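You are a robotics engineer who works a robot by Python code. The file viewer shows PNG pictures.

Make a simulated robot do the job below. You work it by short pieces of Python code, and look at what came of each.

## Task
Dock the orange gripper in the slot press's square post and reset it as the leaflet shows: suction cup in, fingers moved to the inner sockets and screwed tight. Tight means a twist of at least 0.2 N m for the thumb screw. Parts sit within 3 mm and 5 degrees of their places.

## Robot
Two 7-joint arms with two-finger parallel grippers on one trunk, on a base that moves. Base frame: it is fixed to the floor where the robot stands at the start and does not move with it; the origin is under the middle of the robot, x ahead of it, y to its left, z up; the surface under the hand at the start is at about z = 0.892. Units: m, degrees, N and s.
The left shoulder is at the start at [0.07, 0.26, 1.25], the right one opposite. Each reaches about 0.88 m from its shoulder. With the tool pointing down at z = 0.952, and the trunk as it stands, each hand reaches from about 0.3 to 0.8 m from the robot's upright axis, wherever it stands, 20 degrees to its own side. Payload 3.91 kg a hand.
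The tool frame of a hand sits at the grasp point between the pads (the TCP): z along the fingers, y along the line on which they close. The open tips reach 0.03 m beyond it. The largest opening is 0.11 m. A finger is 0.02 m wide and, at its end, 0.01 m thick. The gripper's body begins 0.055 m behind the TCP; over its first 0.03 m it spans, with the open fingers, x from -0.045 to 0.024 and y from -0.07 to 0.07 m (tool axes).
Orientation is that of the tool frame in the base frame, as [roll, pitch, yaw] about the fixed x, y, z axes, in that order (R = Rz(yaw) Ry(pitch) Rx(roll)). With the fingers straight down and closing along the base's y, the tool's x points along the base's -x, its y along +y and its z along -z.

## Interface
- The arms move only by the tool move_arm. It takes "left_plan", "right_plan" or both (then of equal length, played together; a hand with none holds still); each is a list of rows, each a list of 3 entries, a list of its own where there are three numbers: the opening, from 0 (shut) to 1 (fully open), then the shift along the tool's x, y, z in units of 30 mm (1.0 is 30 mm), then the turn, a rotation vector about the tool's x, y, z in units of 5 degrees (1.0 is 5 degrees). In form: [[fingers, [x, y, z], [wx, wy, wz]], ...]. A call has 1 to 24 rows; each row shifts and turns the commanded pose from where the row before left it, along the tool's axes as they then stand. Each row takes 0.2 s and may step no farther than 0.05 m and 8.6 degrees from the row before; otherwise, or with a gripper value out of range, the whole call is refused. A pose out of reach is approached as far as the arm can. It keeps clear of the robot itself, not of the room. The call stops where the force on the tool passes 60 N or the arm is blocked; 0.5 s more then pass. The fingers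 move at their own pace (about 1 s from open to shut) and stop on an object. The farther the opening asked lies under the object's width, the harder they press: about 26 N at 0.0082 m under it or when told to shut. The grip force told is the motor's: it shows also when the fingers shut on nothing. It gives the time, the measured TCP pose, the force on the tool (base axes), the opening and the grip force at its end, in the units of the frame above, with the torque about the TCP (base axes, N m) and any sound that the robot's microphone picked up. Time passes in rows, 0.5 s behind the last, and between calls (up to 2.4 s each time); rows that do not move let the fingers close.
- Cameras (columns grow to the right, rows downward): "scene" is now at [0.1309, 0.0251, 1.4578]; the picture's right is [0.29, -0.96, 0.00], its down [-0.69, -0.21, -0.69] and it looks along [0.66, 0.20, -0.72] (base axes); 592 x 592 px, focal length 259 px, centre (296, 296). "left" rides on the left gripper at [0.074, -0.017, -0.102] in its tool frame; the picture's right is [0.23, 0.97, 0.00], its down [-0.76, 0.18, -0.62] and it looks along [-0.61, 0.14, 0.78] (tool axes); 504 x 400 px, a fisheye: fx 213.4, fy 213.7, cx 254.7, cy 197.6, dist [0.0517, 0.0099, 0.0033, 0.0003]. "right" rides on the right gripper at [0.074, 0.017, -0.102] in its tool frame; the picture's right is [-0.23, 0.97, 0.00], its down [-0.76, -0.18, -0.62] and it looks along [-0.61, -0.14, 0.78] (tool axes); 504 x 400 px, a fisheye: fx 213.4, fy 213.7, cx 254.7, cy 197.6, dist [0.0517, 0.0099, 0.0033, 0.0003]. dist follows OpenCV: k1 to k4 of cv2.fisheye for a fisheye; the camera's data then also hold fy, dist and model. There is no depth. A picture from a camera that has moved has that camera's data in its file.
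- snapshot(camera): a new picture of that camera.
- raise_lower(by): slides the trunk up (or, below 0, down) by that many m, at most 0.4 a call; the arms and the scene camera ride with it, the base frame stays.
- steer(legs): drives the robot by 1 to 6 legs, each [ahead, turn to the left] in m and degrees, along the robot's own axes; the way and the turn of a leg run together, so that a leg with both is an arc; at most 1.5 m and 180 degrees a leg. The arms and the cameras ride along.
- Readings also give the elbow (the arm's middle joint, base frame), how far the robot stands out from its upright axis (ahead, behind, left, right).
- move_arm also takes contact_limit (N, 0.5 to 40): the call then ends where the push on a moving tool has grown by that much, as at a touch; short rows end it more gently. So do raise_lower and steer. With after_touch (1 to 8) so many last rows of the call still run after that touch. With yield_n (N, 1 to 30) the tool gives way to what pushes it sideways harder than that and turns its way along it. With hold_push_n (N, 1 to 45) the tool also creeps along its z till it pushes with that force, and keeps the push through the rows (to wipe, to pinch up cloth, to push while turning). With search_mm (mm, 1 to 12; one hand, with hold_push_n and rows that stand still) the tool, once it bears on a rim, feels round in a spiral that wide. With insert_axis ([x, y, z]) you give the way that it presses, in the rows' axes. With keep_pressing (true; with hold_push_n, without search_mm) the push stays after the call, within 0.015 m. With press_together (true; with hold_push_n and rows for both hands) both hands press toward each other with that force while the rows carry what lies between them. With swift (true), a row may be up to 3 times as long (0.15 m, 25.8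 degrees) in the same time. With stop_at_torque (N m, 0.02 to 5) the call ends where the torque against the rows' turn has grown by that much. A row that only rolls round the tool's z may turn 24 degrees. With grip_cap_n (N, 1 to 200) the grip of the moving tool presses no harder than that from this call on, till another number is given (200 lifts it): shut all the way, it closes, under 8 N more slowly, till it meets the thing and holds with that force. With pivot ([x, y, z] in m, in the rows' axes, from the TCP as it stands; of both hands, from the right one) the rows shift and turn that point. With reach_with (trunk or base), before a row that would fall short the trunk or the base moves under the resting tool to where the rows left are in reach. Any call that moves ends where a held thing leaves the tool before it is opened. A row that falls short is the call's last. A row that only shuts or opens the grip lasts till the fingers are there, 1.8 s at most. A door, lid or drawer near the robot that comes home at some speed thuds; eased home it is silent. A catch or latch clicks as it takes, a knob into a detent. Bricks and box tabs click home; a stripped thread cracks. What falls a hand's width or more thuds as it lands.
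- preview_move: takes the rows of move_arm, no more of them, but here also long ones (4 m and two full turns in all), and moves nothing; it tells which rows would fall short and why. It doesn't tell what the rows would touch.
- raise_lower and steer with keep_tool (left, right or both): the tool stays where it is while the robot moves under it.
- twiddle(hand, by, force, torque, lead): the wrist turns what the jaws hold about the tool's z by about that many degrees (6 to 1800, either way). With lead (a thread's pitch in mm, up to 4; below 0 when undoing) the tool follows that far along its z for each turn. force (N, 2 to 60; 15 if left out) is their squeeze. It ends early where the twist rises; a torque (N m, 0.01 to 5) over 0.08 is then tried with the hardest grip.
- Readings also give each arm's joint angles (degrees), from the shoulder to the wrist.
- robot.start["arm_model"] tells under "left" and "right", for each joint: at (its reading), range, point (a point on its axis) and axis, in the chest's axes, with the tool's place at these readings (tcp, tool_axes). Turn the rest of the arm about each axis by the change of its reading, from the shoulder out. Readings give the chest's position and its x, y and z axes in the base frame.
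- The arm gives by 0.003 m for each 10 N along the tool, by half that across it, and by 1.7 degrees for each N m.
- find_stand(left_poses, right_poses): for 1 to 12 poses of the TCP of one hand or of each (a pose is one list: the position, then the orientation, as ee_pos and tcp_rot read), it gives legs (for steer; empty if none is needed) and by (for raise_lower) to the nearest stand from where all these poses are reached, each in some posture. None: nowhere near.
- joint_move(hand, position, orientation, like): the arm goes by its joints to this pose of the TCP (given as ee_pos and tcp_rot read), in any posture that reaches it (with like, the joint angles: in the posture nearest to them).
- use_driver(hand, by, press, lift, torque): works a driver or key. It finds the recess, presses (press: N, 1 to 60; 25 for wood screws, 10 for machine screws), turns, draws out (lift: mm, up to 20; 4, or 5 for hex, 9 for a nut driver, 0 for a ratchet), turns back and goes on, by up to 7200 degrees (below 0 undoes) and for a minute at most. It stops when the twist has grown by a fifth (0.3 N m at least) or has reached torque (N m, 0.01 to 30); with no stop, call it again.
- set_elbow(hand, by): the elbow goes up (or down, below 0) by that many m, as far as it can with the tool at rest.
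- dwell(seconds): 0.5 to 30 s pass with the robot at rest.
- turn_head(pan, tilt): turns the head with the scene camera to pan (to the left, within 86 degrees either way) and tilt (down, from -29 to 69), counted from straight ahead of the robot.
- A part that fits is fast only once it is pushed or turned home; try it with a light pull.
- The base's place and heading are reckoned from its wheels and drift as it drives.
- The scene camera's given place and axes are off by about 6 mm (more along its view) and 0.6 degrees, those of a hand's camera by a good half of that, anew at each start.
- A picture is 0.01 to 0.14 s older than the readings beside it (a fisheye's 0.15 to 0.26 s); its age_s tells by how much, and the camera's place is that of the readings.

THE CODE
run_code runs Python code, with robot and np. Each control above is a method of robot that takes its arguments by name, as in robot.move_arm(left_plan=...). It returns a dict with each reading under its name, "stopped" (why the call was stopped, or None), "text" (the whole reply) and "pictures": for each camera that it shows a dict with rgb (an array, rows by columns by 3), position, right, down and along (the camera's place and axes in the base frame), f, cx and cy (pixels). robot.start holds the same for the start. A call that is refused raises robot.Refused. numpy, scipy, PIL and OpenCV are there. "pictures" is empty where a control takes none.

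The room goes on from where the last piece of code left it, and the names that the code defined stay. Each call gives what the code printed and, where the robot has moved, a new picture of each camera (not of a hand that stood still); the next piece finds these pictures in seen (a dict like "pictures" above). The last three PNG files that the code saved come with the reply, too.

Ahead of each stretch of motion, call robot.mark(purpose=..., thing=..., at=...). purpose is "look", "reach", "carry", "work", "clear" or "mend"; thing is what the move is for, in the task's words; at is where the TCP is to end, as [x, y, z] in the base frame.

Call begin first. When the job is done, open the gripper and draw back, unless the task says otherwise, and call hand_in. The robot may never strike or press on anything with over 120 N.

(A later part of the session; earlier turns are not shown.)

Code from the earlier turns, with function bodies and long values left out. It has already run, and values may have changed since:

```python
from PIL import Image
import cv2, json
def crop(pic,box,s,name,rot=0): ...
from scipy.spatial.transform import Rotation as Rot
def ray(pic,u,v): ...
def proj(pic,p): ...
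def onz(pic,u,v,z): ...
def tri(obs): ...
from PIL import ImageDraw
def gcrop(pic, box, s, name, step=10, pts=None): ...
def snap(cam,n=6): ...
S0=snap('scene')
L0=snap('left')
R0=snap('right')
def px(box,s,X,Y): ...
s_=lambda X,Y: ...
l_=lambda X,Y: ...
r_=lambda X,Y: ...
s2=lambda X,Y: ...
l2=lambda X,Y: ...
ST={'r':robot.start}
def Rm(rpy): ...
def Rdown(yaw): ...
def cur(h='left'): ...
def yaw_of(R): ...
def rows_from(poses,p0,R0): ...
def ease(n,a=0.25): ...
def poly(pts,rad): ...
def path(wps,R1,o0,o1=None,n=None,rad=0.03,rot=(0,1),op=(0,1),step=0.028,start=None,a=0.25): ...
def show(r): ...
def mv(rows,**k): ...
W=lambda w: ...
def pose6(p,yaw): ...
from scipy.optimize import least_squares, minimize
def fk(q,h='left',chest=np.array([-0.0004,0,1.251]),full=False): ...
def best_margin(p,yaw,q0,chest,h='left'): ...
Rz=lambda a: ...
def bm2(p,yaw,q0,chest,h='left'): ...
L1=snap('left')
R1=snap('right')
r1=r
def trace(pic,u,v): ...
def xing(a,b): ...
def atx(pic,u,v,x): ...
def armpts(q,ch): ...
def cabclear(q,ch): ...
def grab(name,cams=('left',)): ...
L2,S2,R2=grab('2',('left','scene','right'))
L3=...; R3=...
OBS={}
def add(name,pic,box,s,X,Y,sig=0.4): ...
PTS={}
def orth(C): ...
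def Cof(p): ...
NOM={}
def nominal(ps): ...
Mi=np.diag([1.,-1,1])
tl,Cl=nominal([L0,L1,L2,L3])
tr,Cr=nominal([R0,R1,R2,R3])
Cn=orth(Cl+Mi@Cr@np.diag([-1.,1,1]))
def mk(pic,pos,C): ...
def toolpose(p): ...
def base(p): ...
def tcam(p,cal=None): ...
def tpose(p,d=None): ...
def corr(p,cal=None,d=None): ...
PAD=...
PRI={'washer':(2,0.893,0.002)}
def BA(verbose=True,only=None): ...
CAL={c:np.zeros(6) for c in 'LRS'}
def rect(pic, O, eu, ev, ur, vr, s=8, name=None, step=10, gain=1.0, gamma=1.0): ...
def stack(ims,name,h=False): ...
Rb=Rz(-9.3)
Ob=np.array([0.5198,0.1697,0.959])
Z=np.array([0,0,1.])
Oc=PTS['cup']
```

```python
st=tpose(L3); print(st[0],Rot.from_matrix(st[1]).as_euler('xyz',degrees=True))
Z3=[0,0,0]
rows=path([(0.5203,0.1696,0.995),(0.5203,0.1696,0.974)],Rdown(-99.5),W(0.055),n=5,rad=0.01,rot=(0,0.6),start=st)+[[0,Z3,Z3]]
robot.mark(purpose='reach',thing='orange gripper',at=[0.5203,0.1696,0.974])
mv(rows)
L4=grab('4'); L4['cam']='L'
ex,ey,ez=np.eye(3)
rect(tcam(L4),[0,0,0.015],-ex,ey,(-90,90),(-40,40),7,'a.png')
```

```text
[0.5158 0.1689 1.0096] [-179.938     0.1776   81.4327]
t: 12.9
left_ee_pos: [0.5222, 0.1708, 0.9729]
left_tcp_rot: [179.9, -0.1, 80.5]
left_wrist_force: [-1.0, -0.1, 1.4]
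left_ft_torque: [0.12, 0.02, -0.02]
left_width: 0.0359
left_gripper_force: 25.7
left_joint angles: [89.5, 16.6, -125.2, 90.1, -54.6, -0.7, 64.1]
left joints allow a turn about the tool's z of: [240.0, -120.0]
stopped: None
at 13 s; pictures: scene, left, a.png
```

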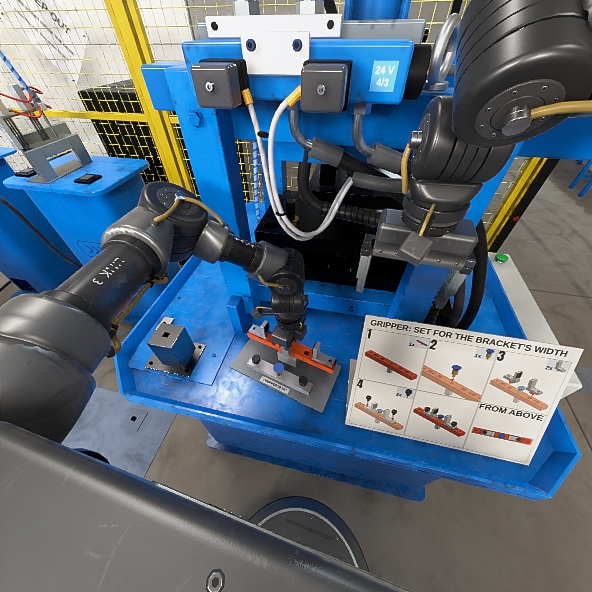

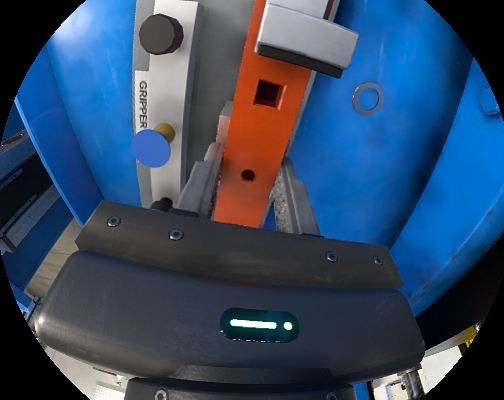

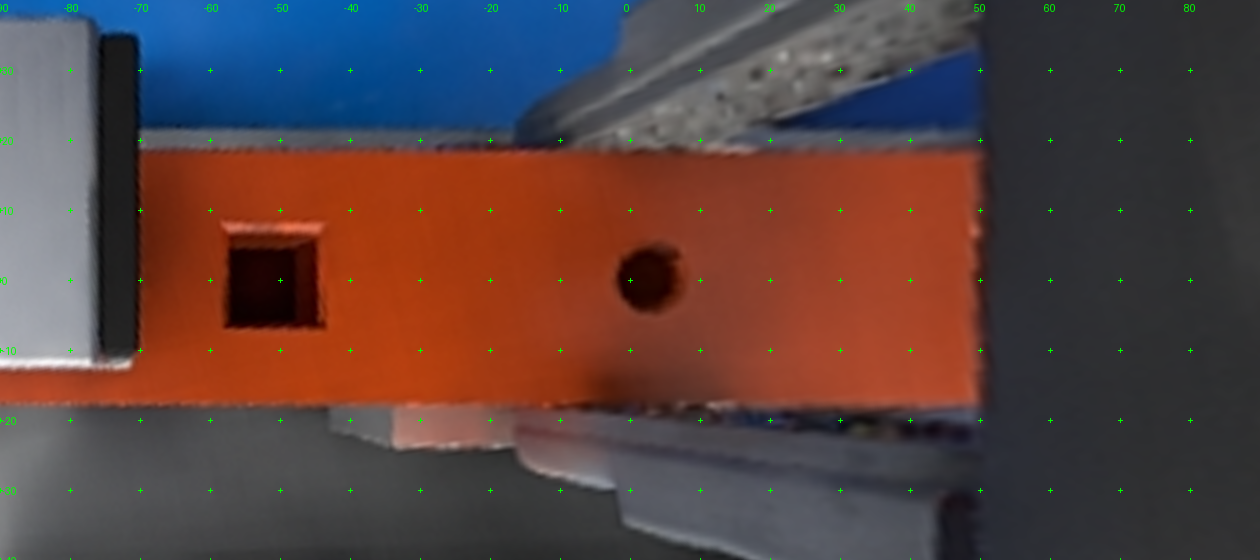

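```python
def now(pic): return tpose(pic)
st=now(L4); print(st[0])
robot.mark(purpose='carry',thing='orange gripper',at=[0.4207,0.495,1.051])
mv(path([st[0]+[0,0,0.044]],None,0,n=5,start=st))
def grab(name,cams=('left',)):
    out=[]
    for cam in cams:
        p=snap(cam)
        if cam!='scene': p['tp'],p['tR']=cur(cam)
        p['name']=name; p['cam']=cam[0].upper(); out.append(p)
    return out if len(out)>1 else out[0]
L5,S5,R5=grab('5',('left','scene','right'))
rect(tcam(L5),[0,0,0.014],-ex,ey,(-90,90),(-40,40),7,'a.png')
gcrop(S5,(230,215,350,400),6,'b.png')
gcrop(R5,(280,50,420,140),8,'c.png')
```

```text
[0.522  0.172  0.9728]
t: 14.9
left_ee_pos: [0.5228, 0.1681, 1.0182]
left_tcp_rot: [179.9, -0.1, 80.6]
left_wrist_force: [-0.2, -1.1, -6.7]
left_ft_torque: [0.02, 0.0, 0.0]
left_width: 0.0359
left_gripper_force: 26.2
left_joint angles: [94.1, 18.0, -122.6, 94.9, -58.4, 1.2, 66.8]
left joints allow a turn about the tool's z of: [240.0, -110.0]
stopped: None
at 15 s; pictures: scene, left, a.png, b.png, c.png
```

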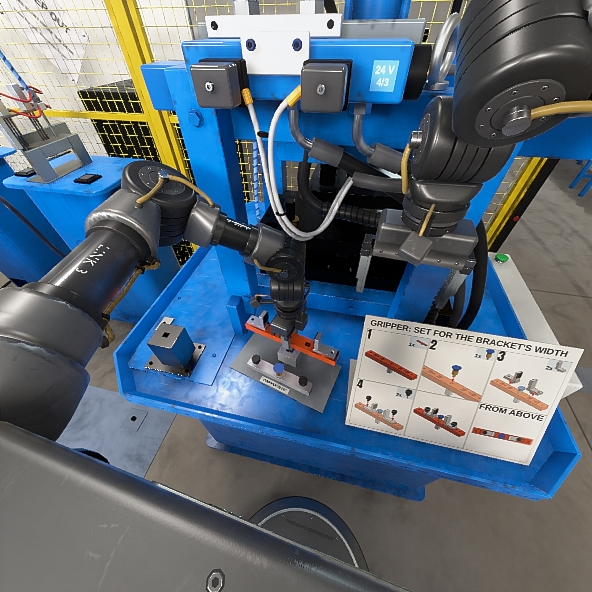

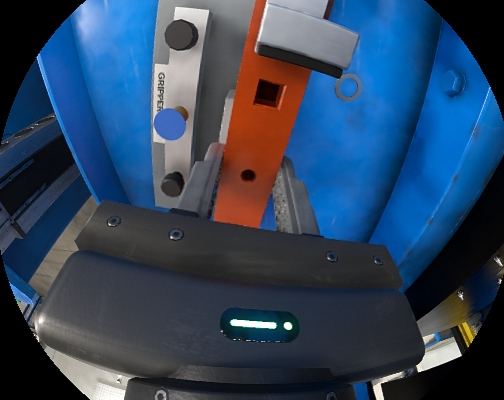

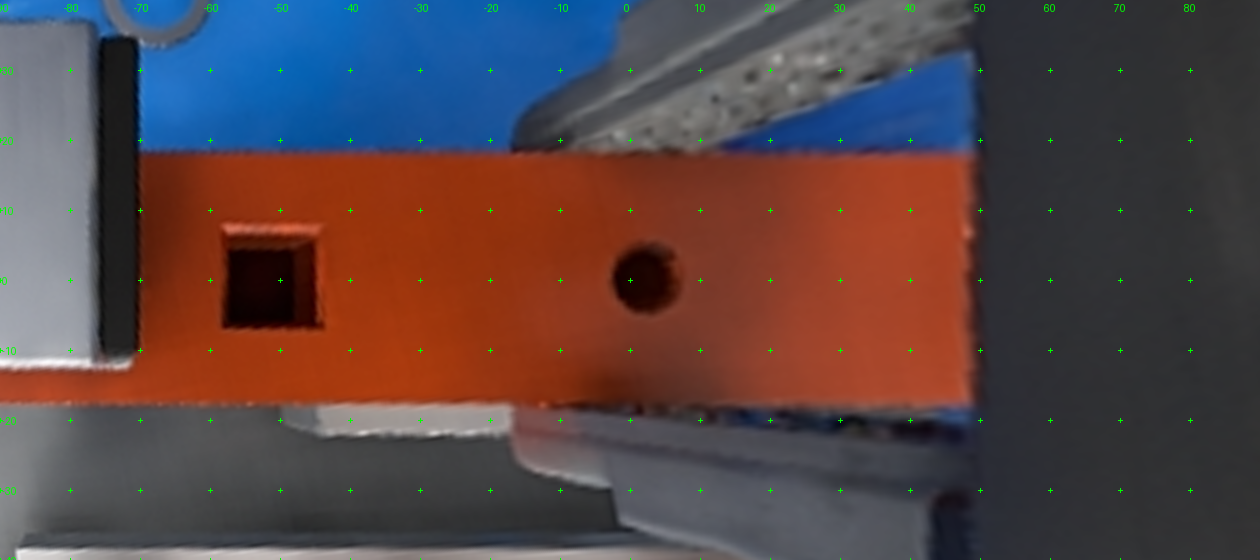

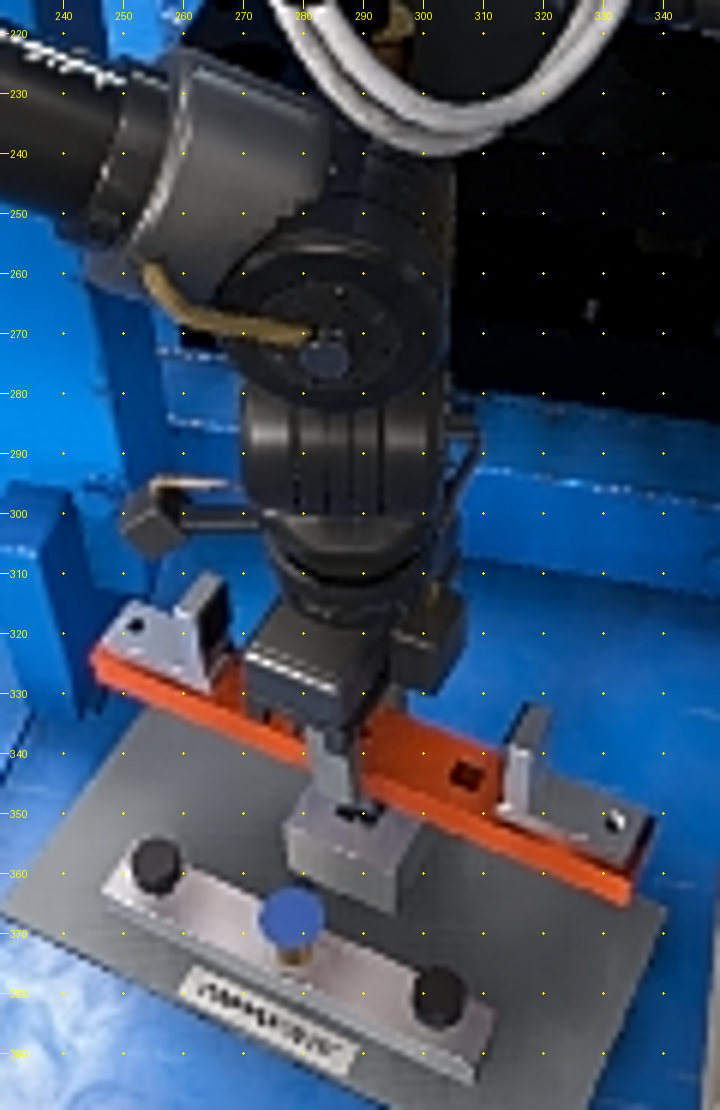

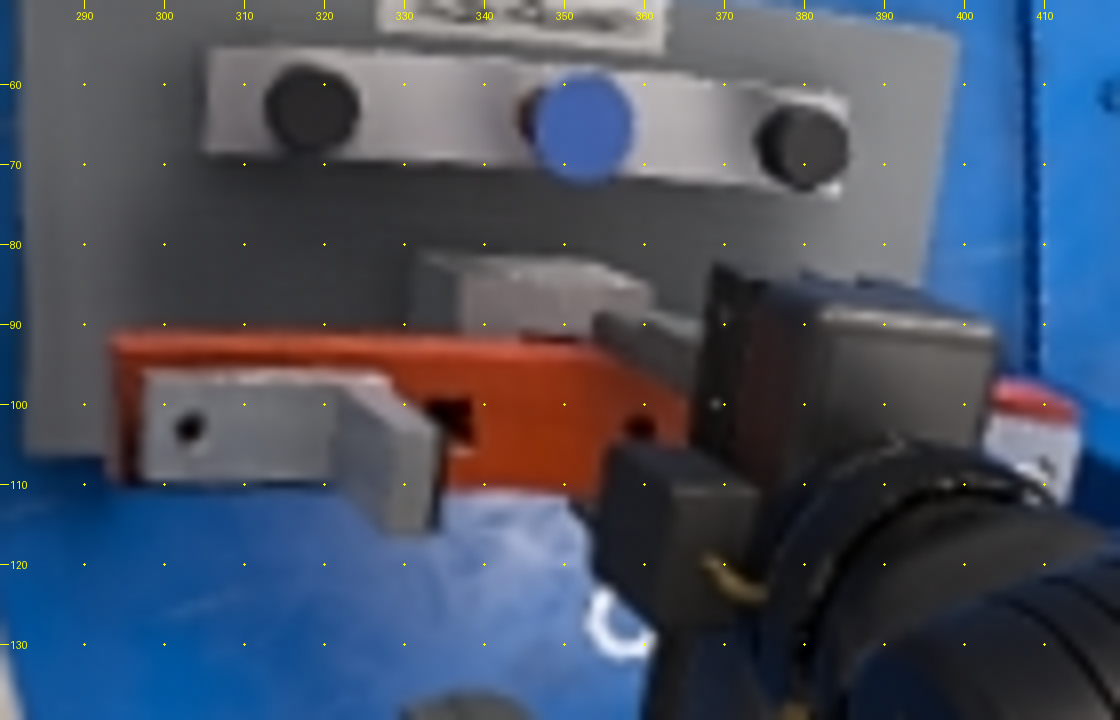

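```python
st=now(L5)
rows=path([(0.485,0.195,1.036),(0.435,0.275,1.095),(0.4205,0.40,1.108),(0.4205,0.495,1.10)],Rdown(-85.1),0,rad=0.05,start=st,step=0.026,rot=(0.15,0.9))
pv=robot.preview_move(left_plan=rows); print(len(rows),pv['text'])
if 'every row' in pv['text']:
    robot.mark(purpose='carry',thing='orange gripper',at=[0.4207,0.495,1.051])
    mv(rows)
    L6,S6=grab('6',('left','scene'))
    gcrop(L6,(170,40,370,220),6,'a.png',pts=None)
    gcrop(S6,(100,270,250,390),8,'b.png')
    rect(tcam(L6),[0,0,0.014],-ex,ey,(-90,90),(-40,40),7,'c.png')
```

```text
16 every row is in reach
t: 19.1
left_ee_pos: [0.4209, 0.4957, 1.1003]
left_tcp_rot: [180.0, -0.1, 94.7]
left_wrist_force: [0.0, -0.3, -7.7]
left_ft_torque: [0.01, -0.04, -0.01]
left_width: 0.0359
left_gripper_force: 25.4
left_joint angles: [111.5, 68.9, -127.0, 109.6, -71.7, 1.4, 43.2]
left joints allow a turn about the tool's z of: [210.0, -130.0]
stopped: None
at 19 s; pictures: scene, left, a.png, b.png, c.png
```

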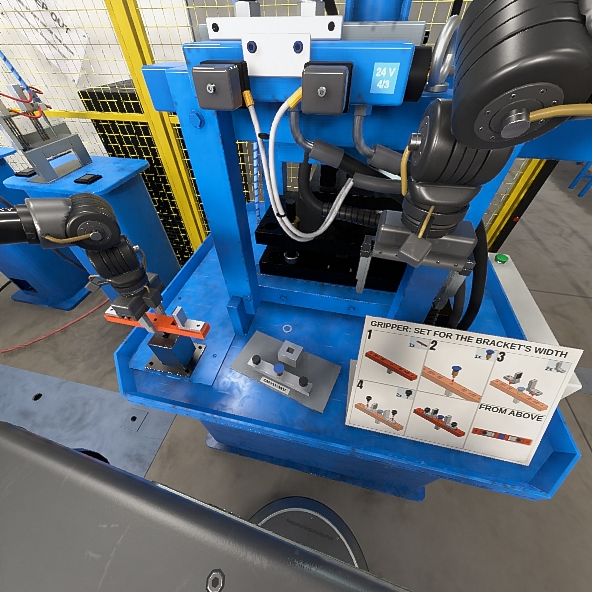

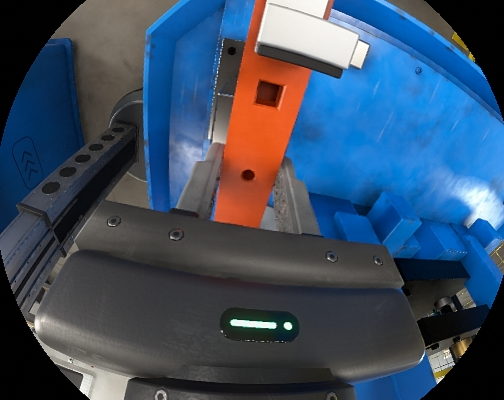

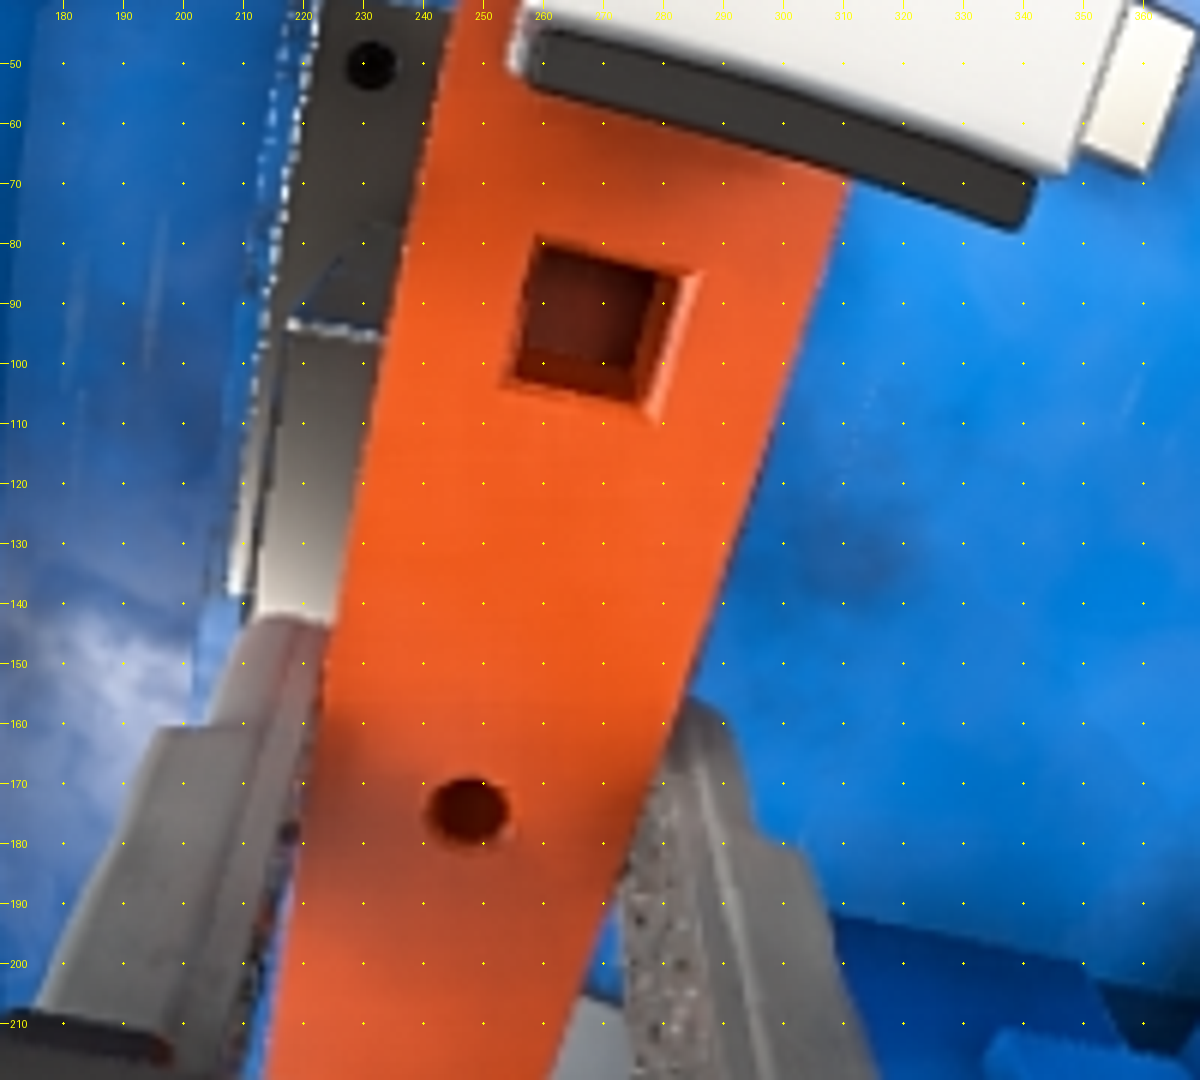

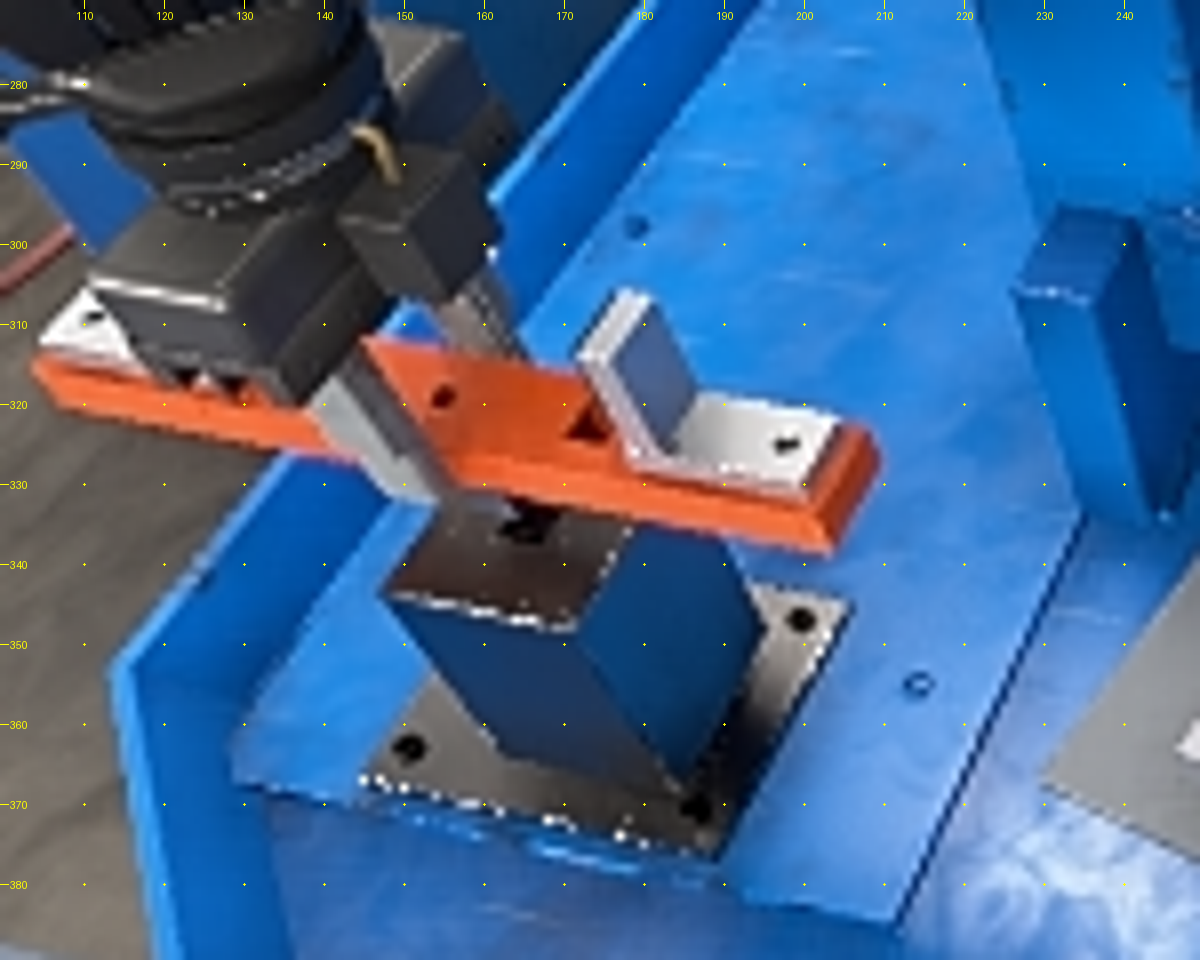

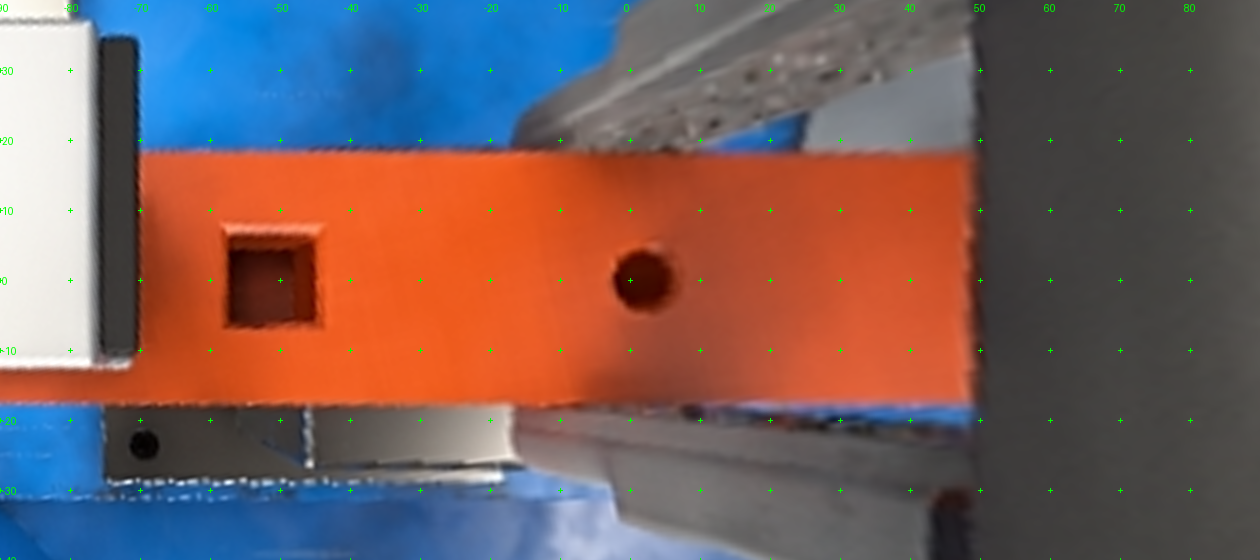

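```python
for k,(X,Y) in dict(postNL=(287,319),postboltNL=(371,66)).items(): add(k,L6,(170,40),6,X,Y)
for k,(X,Y) in dict(postNL=(383,596),postNR=(577,631),postboltNL=(409,747),postboltNR=(696,808),postboltFR=(801,620)).items(): add(k,S6,(100,270),8,X,Y)
from scipy.ndimage import map_coordinates, gaussian_filter1d
def circle(cam,O,r0,span=0.003,n=60,arc=(0,360),e1=ex,e2=ey,it=3,fixr=False):
    # fit a circle's edge in the plane through O
    O=np.array(O,float); img=cam['rgb'].astype(float)
    th=np.radians(np.linspace(*arc,n,endpoint=False)); D=np.cos(th)[:,None]*e1+np.sin(th)[:,None]*e2
    for _ in range(it):
        rs=r0+np.linspace(-span,span,61); uv=proj(cam,O+D[:,None]*rs[None,:,None])
        v=np.stack([map_coordinates(img[...,c],[uv[...,1],uv[...,0]],order=3,mode='nearest') for c in range(3)],-1)
        g=np.linalg.norm(gaussian_filter1d(v,2,axis=1,order=1),axis=2); rr=rs[g.argmax(1)]
        xy=np.c_[rr*np.cos(th),rr*np.sin(th)]*1000
        s=least_squares(lambda x:np.hypot(xy[:,0]-x[0],xy[:,1]-x[1])-(r0*1000 if fixr else x[2]),[0,0,r0*1000],loss='cauchy',f_scale=0.25)
        O=O+(s.x[0]*e1+s.x[1]*e2)/1000
        if not fixr: r0=s.x[2]/1000
        span=max(span*0.7,0.0015)
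    return O,r0,np.median(np.abs(s.fun))
OBS['cup']=[]
for p in (S0,L0,R0,L1,R1,L2,L3,L4,L5,S6):
    c=corr(p); O,r_,e=circle(c,PTS['cup'],0.015,0.004); uv=proj(c,O); print(p['cam'],p.get('name'),O,round(r_*1000,2),round(e,2)); OBS['cup'].append((p,uv[0],uv[1],0.25))
stack([rect(corr(p),PTS['washer'],ex,ey,(-25,25),(-25,25),6) for p in (L3,L4,L5,S6)],'a.png',True)
stack([rect(corr(p),PTS[k],ex,ey,(-20,20),(-20,20),6) for p,k in ((L3,'scrL'),(L4,'scrL'),(L5,'scrL'),(L5,'scrR'),(S6,'scrL'),(S6,'scrR'))],'b.png',True)
```

```text
S None [0.4511 0.1812 0.9465] 15.16 0.32
L None [0.4516 0.1809 0.9465] 15.13 0.14
R None [0.4517 0.1821 0.9465] 15.18 0.17
L None [0.4517 0.1814 0.9465] 14.99 0.24
R None [0.4517 0.1815 0.9465] 15.11 0.23
L 2 [0.451  0.1807 0.9465] 15.01 0.13
L 3 [0.451  0.1809 0.9465] 15.01 0.12
L 4 [0.4515 0.1812 0.9465] 15.15 0.16
L 5 [0.4502 0.1795 0.9465] 15.04 0.14
S 6 [0.4514 0.1806 0.9465] 15.19 0.47
at 19 s; pictures: a.png, b.png
```

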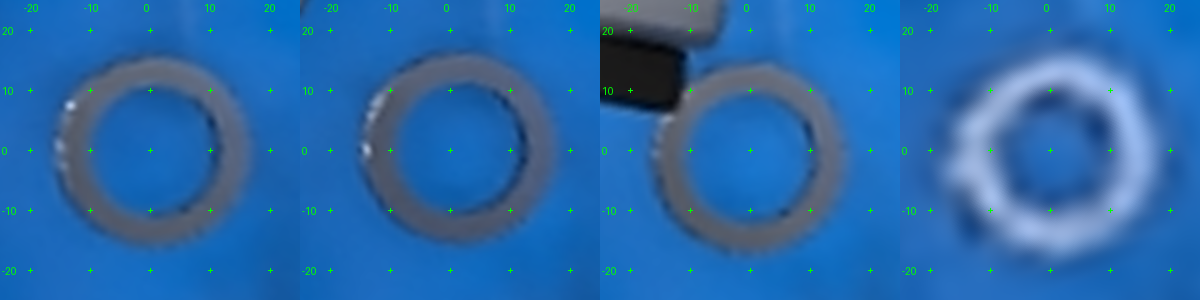

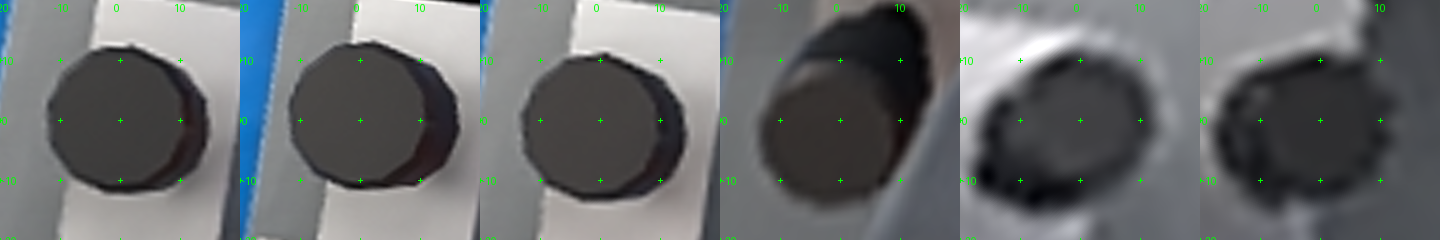

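```python
def addw(k,p,Pw,sig=0.4):
    uv=proj(corr(p),Pw); OBS.setdefault(k,[]).append((p,uv[0],uv[1],sig))
mm=lambda *a:np.array(a,float)/1000
addw('washer',L4,PTS['washer']+mm(1.6,0.5,0)); addw('washer',L5,PTS['washer']+mm(0,-1.4,0)); addw('washer',S6,PTS['washer']+mm(1.2,-0.5,0))
addw('scrL',L4,PTS['scrL']+mm(0.2,0.9,0)); addw('scrL',L5,PTS['scrL']+mm(-1.2,-1.0,0)); addw('scrR',L5,PTS['scrR']+mm(-1.8,-2.8,0))
BA(False,['post','cup','scr'])
o,R=tpose(L6); print(o,Rot.from_matrix(R).as_euler('xyz',degrees=True))
cen=np.mean([PTS['post'+k] for k in ('NL','NR','FR','FL')],0); print('centre',cen,R.T@(cen-o),R.T@(PTS['posthole']-o))
Rp=Rz(5); 
stack([rect(corr(p),PTS['posthole'],-Rp[:,1],Rp[:,0],(-45,45),(-45,45),5,step=5*2) for p in (L0,L1,L6)],'a.png',True)
```

```text
L [4.31 3.04 0.69] [-0.08 -0.1   0.12] sd [0.26 0.52 0.57] [0.08 0.09 0.07]
pad [-0.5298 -0.5162  0.3632] rms 0.5595600766599524
cup         [0.4514 0.1813 0.9477] [0.3 0.4 0.9] [0.2 0.1 0.2 0.2 0.1 0.3 0.1 0.1 0.1 0.1]
scrL        [0.4634 0.2551 0.9415] [0.4 0.4 1. ] [0.4 0.4 0.6 0.4 0.3 0.4 0.4 0.2 0.2]
scrR        [0.4391 0.1073 0.9414] [0.5 0.6 1. ] [0.3 0.2 0.1 0.8 0.4 0.6 0.3]
posthole    [0.4207 0.4925 1.0187] [0.6 0.9 2. ] [0.1 0.  0.1]
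postNL      [0.3828 0.5246 1.0184] [0.5 0.5 1.3] [0.4 0.3 0.6 0.2 0.6]
postNR      [0.3893 0.4546 1.0165] [0.6 0.7 1.7] [0.3 0.4 0.6 0.3]
postFR      [0.4586 0.4607 1.0172] [0.8 0.7 2.1] [0.5 0.1 0.4]
postFL      [0.4534 0.5318 1.0176] [1.  1.5 2.6] [0.1 0. ]
postboltNL  [0.3743 0.5584 0.9104] [0.6 0.7 1.8] [0.1 0.3 0.2 0.3 0.4]
postboltNR  [0.3836 0.4425 0.9105] [0.6 0.7 1.7] [0.5 0.1 0.2 0.1 0.3]
postboltFR  [0.4648 0.4485 0.911 ] [0.7 0.8 1.8] [0.1 0.  0.2 0.2 0.1]
[0.4204 0.4962 1.1008] [179.9638  -0.1585  94.77  ]
centre [0.421  0.4929 1.0174] [-0.0036  0.0003  0.0833] [-0.0039 -0.0001  0.082 ]
at 19 s; pictures: a.png
```

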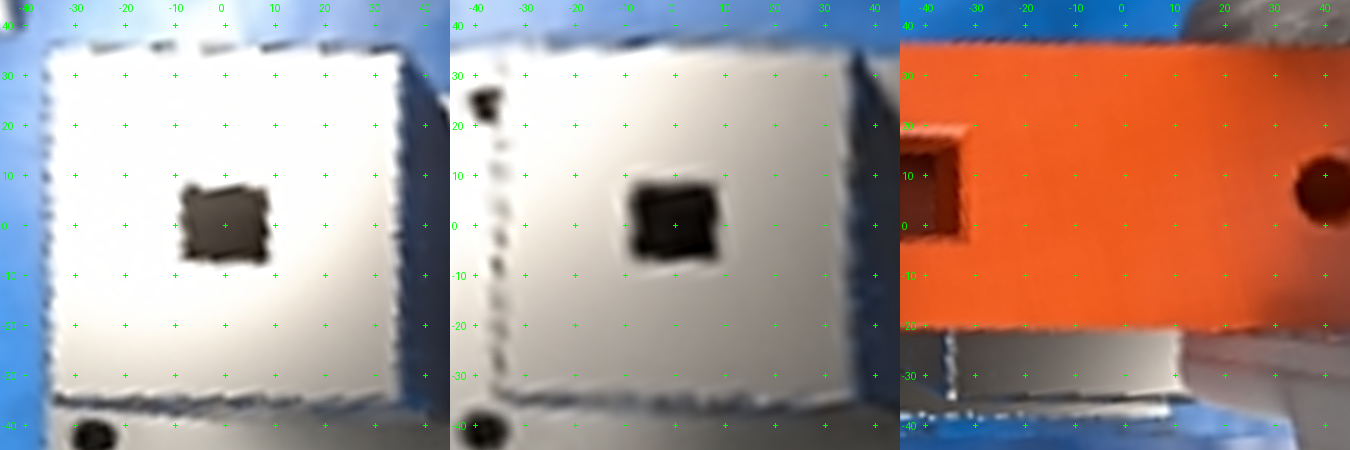

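```python
st=now(L6)
rows=path([(0.4205,0.4949,1.092),(0.4205,0.4949,1.047)],Rdown(-85.0),0,rad=0.003,start=st,n=12,rot=(0,0.2),a=0.1)
robot.mark(purpose='carry',thing='orange gripper',at=[0.4205,0.4949,1.052])
mv(rows,contact_limit=9)
L7,S7=grab('7',('left','scene'))
gcrop(S7,(100,270,250,390),8,'b.png')
rect(tcam(L7),[0,0,0.014],-ex,ey,(-90,90),(-40,40),7,'c.png')
```

```text
t: 22.1
left_ee_pos: [0.4202, 0.4943, 1.051]
left_tcp_rot: [-179.9, 0.1, 95.2]
left_wrist_force: [0.7, -0.8, -7.4]
left_ft_torque: [-0.04, -0.01, 0.01]
left_width: 0.0359
left_gripper_force: 25.7
left_joint angles: [101.3, 68.0, -124.3, 106.4, -65.9, -2.4, 41.7]
left joints allow a turn about the tool's z of: [210.0, -130.0]
stopped in row 12 (left hand): the force on the tool changed by as much as was asked; the commanded pose now lies on the row's line, as far along as the tool got
stopped: stopped in row 12 (left hand): the force on the tool changed by as much as was asked; the commanded pose now lies on the row's line, as far along as the tool got
at 22 s; pictures: scene, left, b.png, c.png
```

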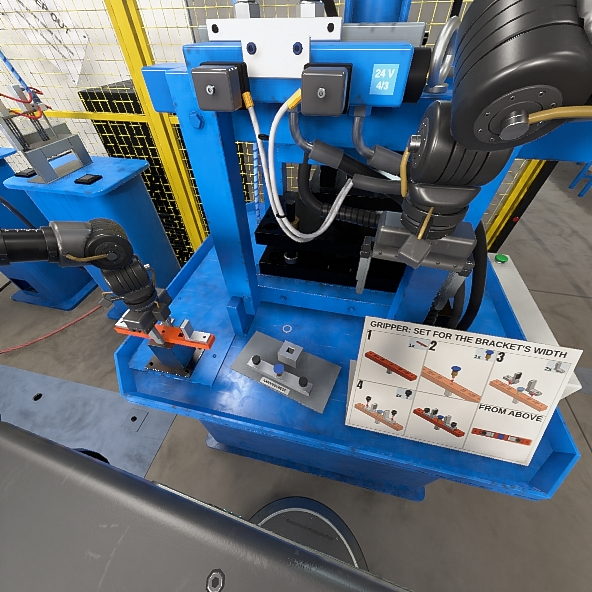

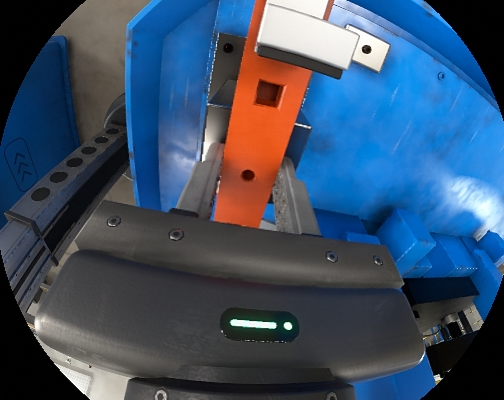

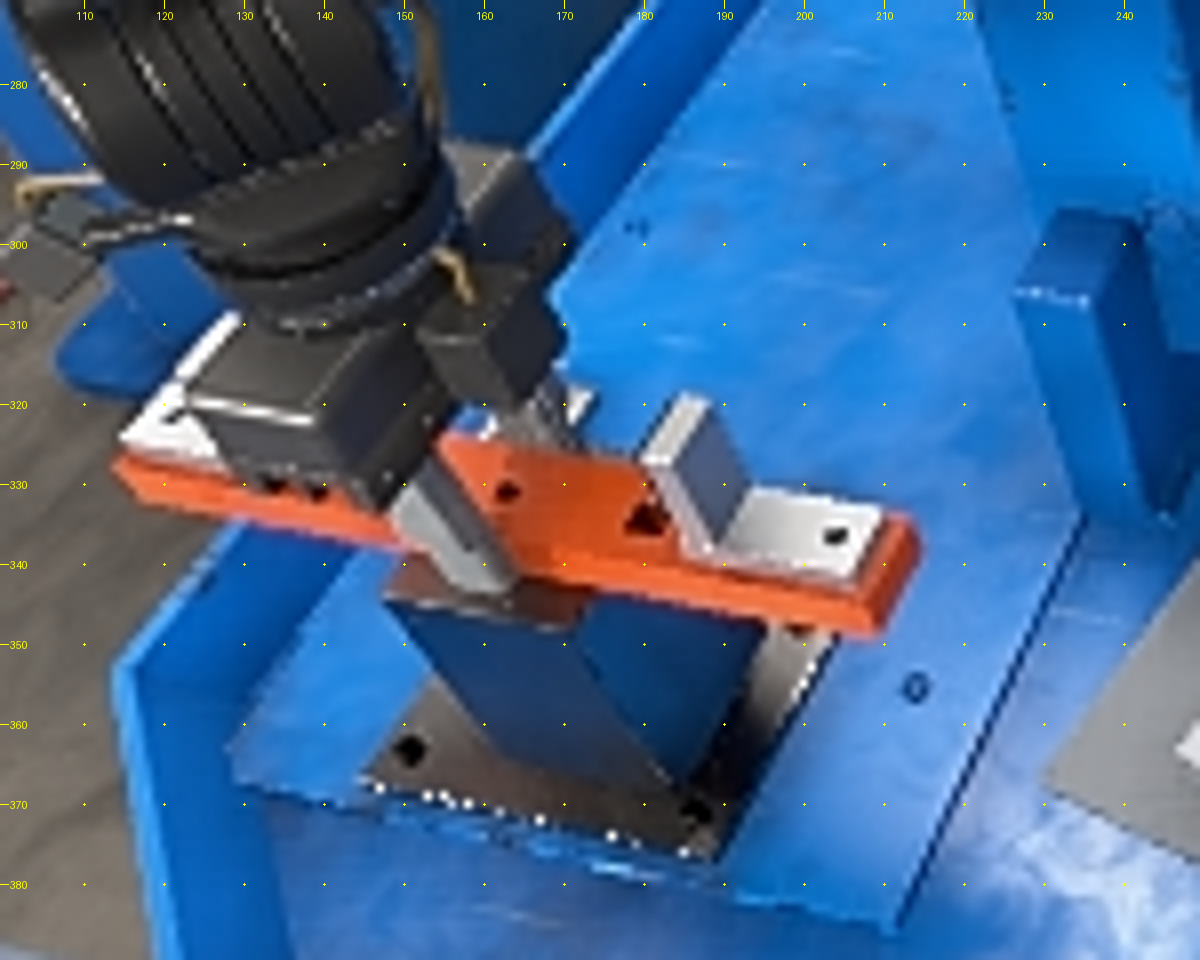

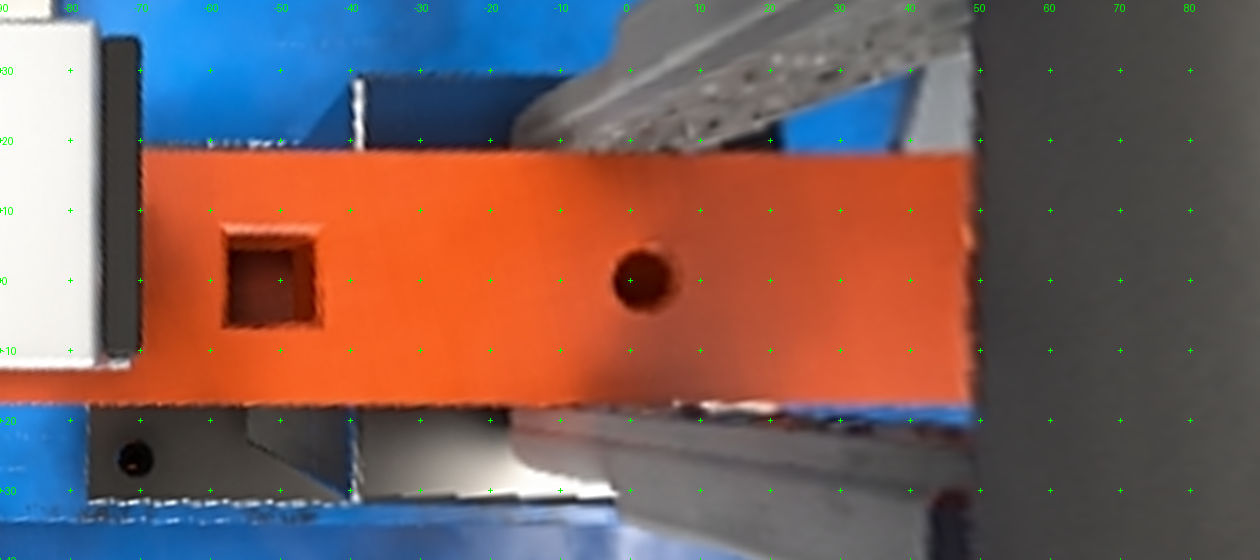

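```python
robot.mark(purpose='work',thing='orange gripper',at=[0.4205,0.4949,1.050])
mv([[0,Z3,Z3]]*5,hold_push_n=20)
L8=grab('8')
stack([rect(tcam(L8),[0,0,0.014],-ex,ey,(-90,90),(-40,40),7),rect(tcam(L8),[0,0,0.033],-ex,ey,(-90,90),(-40,40),7)],'c.png')
```

```text
t: 23.3
left_ee_pos: [0.4201, 0.4943, 1.0509]
left_tcp_rot: [179.8, 0.1, 95.1]
left_wrist_force: [2.2, 2.0, 10.5]
left_mean force: [0.52, 2.6, 9.84]
left_ft_torque: [-0.03, 0.21, -0.11]
left_width: 0.0359
left_gripper_force: 26.0
left_joint angles: [100.9, 67.9, -124.1, 106.0, -65.7, -2.5, 41.4]
left joints allow a turn about the tool's z of: [210.0, -130.0]
stopped: None
at 23 s; pictures: scene, c.png
```

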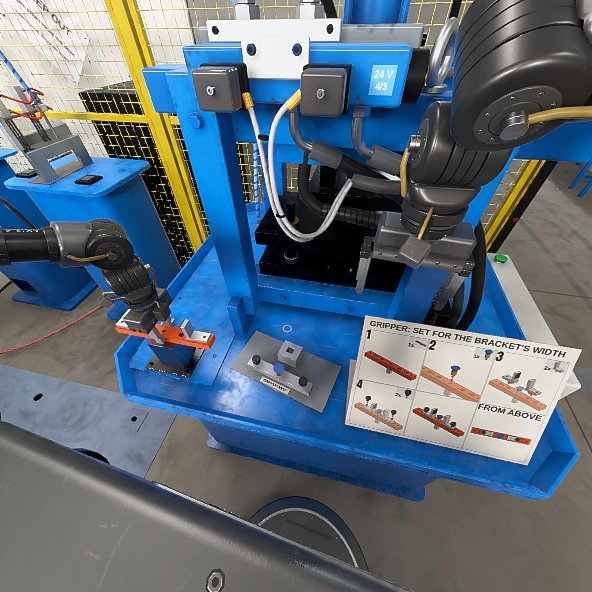

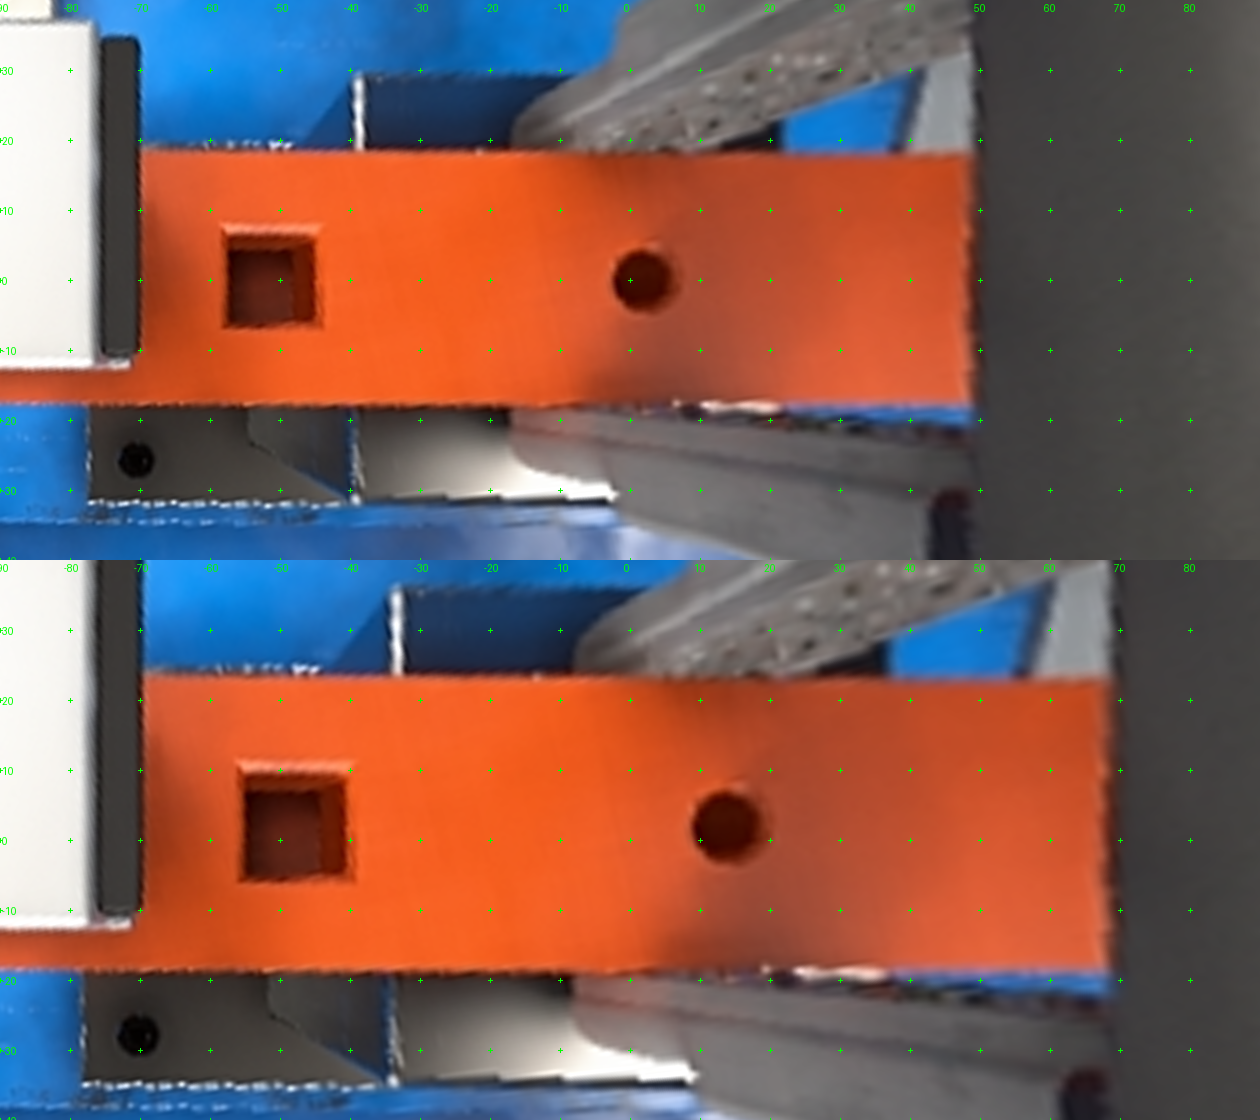

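```python
def dz(d,n=1,o=0): return [[o,[0,0,d/n/0.03],Z3] for _ in range(n)]
robot.mark(purpose='work',thing='orange gripper',at=[0.4205,0.4949,1.052])
mv(dz(-0.007,4)+[[0,Z3,Z3]]*2)
```

```text
t: 24.6
left_ee_pos: [0.4202, 0.4943, 1.0509]
left_tcp_rot: [-179.9, 0.0, 95.2]
left_wrist_force: [-0.6, -1.6, -6.0]
left_mean force: [-1.06, -1.1, -5.35]
left_ft_torque: [0.03, -0.03, 0.02]
left_width: 0.0359
left_gripper_force: 25.8
left_joint angles: [101.0, 68.0, -124.0, 106.3, -66.0, -2.5, 41.7]
left joints allow a turn about the tool's z of: [210.0, -130.0]
stopped: None
at 25 s; pictures: scene
```

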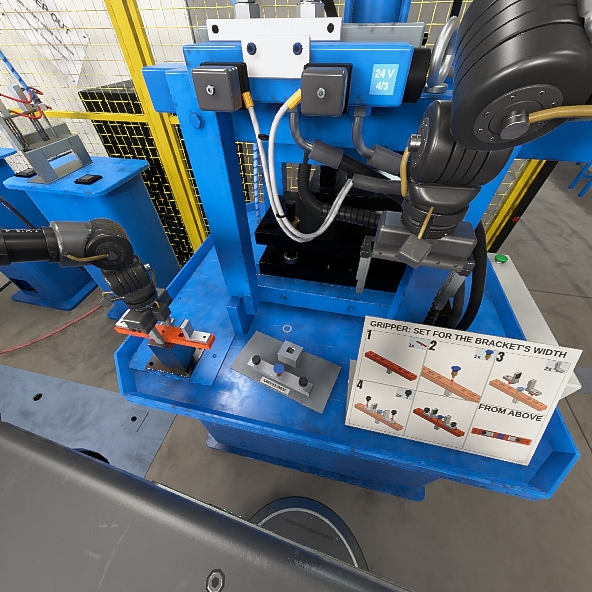

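```python
mv(dz(-0.0025,2)+[[0,Z3,Z3]]*2)
```

```text
t: 25.5
left_ee_pos: [0.4213, 0.495, 1.0541]
left_tcp_rot: [-179.9, 0.2, 95.1]
left_wrist_force: [0.2, -2.1, -7.5]
left_mean force: [-0.23, -1.88, -7.81]
left_ft_torque: [-0.05, 0.0, 0.0]
left_width: 0.0359
left_gripper_force: 25.8
left_joint angles: [101.3, 68.1, -123.8, 106.5, -66.4, -2.3, 41.7]
left joints allow a turn about the tool's z of: [210.0, -130.0]
stopped: None
at 26 s; pictures: scene
```

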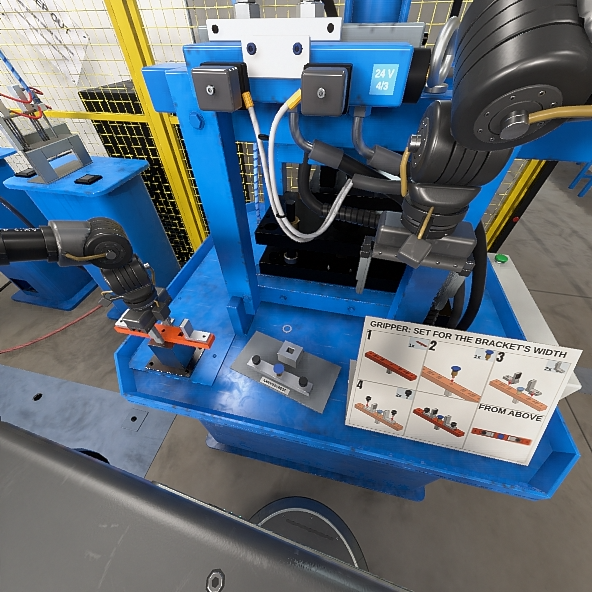

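```python
robot.mark(purpose='carry',thing='orange gripper',at=[0.4205,0.4946,1.051])
mv(dz(0.005,3)+[[W(0.05),Z3,Z3]])
L9=grab('9'); st=now(L9); print(st[0])
rect(tcam(L9),[0,0,0.014],-ex,ey,(-90,90),(-40,40),7,'c.png')
c=PTS['cup']
rows=path([(0.4205,0.4946,1.145),(0.432,0.34,1.135),(c[0],c[1]+0.01,1.035),(c[0],c[1],0.998)],Rdown(-90),W(0.05),W(0.046),rad=[0.035,0.06,0.03],start=st,step=0.028,rot=(0.4,0.9))
pv=robot.preview_move(left_plan=rows); print(len(rows),pv['text'])
if 'every row' in pv['text'] and ST['r']['left_width']>0.045:
    robot.mark(purpose='reach',thing='suction cup',at=[float(c[0]),float(c[1]),0.966])
    mv(rows)
    L10,S10=grab('10',('left','scene'))
    gcrop(S10,(100,270,250,390),8,'b.png')
    gcrop(L10,(170,30,350,220),6,'a.png')
    print(circle(corr(L10),c,0.015,0.004),now(L10)[0])
```

```text
t: 26.6
left_ee_pos: [0.4198, 0.4937, 1.0511]
left_tcp_rot: [-180.0, 0.1, 95.1]
left_wrist_force: [-2.0, 1.2, 3.2]
left_ft_torque: [0.07, -0.07, -0.02]
left_width: 0.0495
left_gripper_force: 0.0
left_joint angles: [100.5, 68.0, -123.8, 106.2, -65.8, -2.7, 41.6]
left joints allow a turn about the tool's z of: [210.0, -130.0]
stopped: None
[0.4202 0.494  1.0507]
18 every row is in reach
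t: 31.2
left_ee_pos: [0.451, 0.1811, 0.9953]
left_tcp_rot: [-179.8, -0.2, 90.1]
left_wrist_force: [0.5, -0.2, 0.7]
left_ft_torque: [0.05, 0.01, 0.03]
left_width: 0.0469
left_gripper_force: 0.0
left_joint angles: [86.8, 23.7, -116.6, 107.7, -64.3, -10.9, 82.2]
left joints allow a turn about the tool's z of: [260.0, -90.0]
stopped: None
(array([0.4517, 0.182 , 0.9477]), np.float64(0.015056659259071424), np.float64(0.11773044504283625)) [0.4516 0.1812 0.9952]
at 31 s; pictures: scene, left, c.png, b.png, a.png
```

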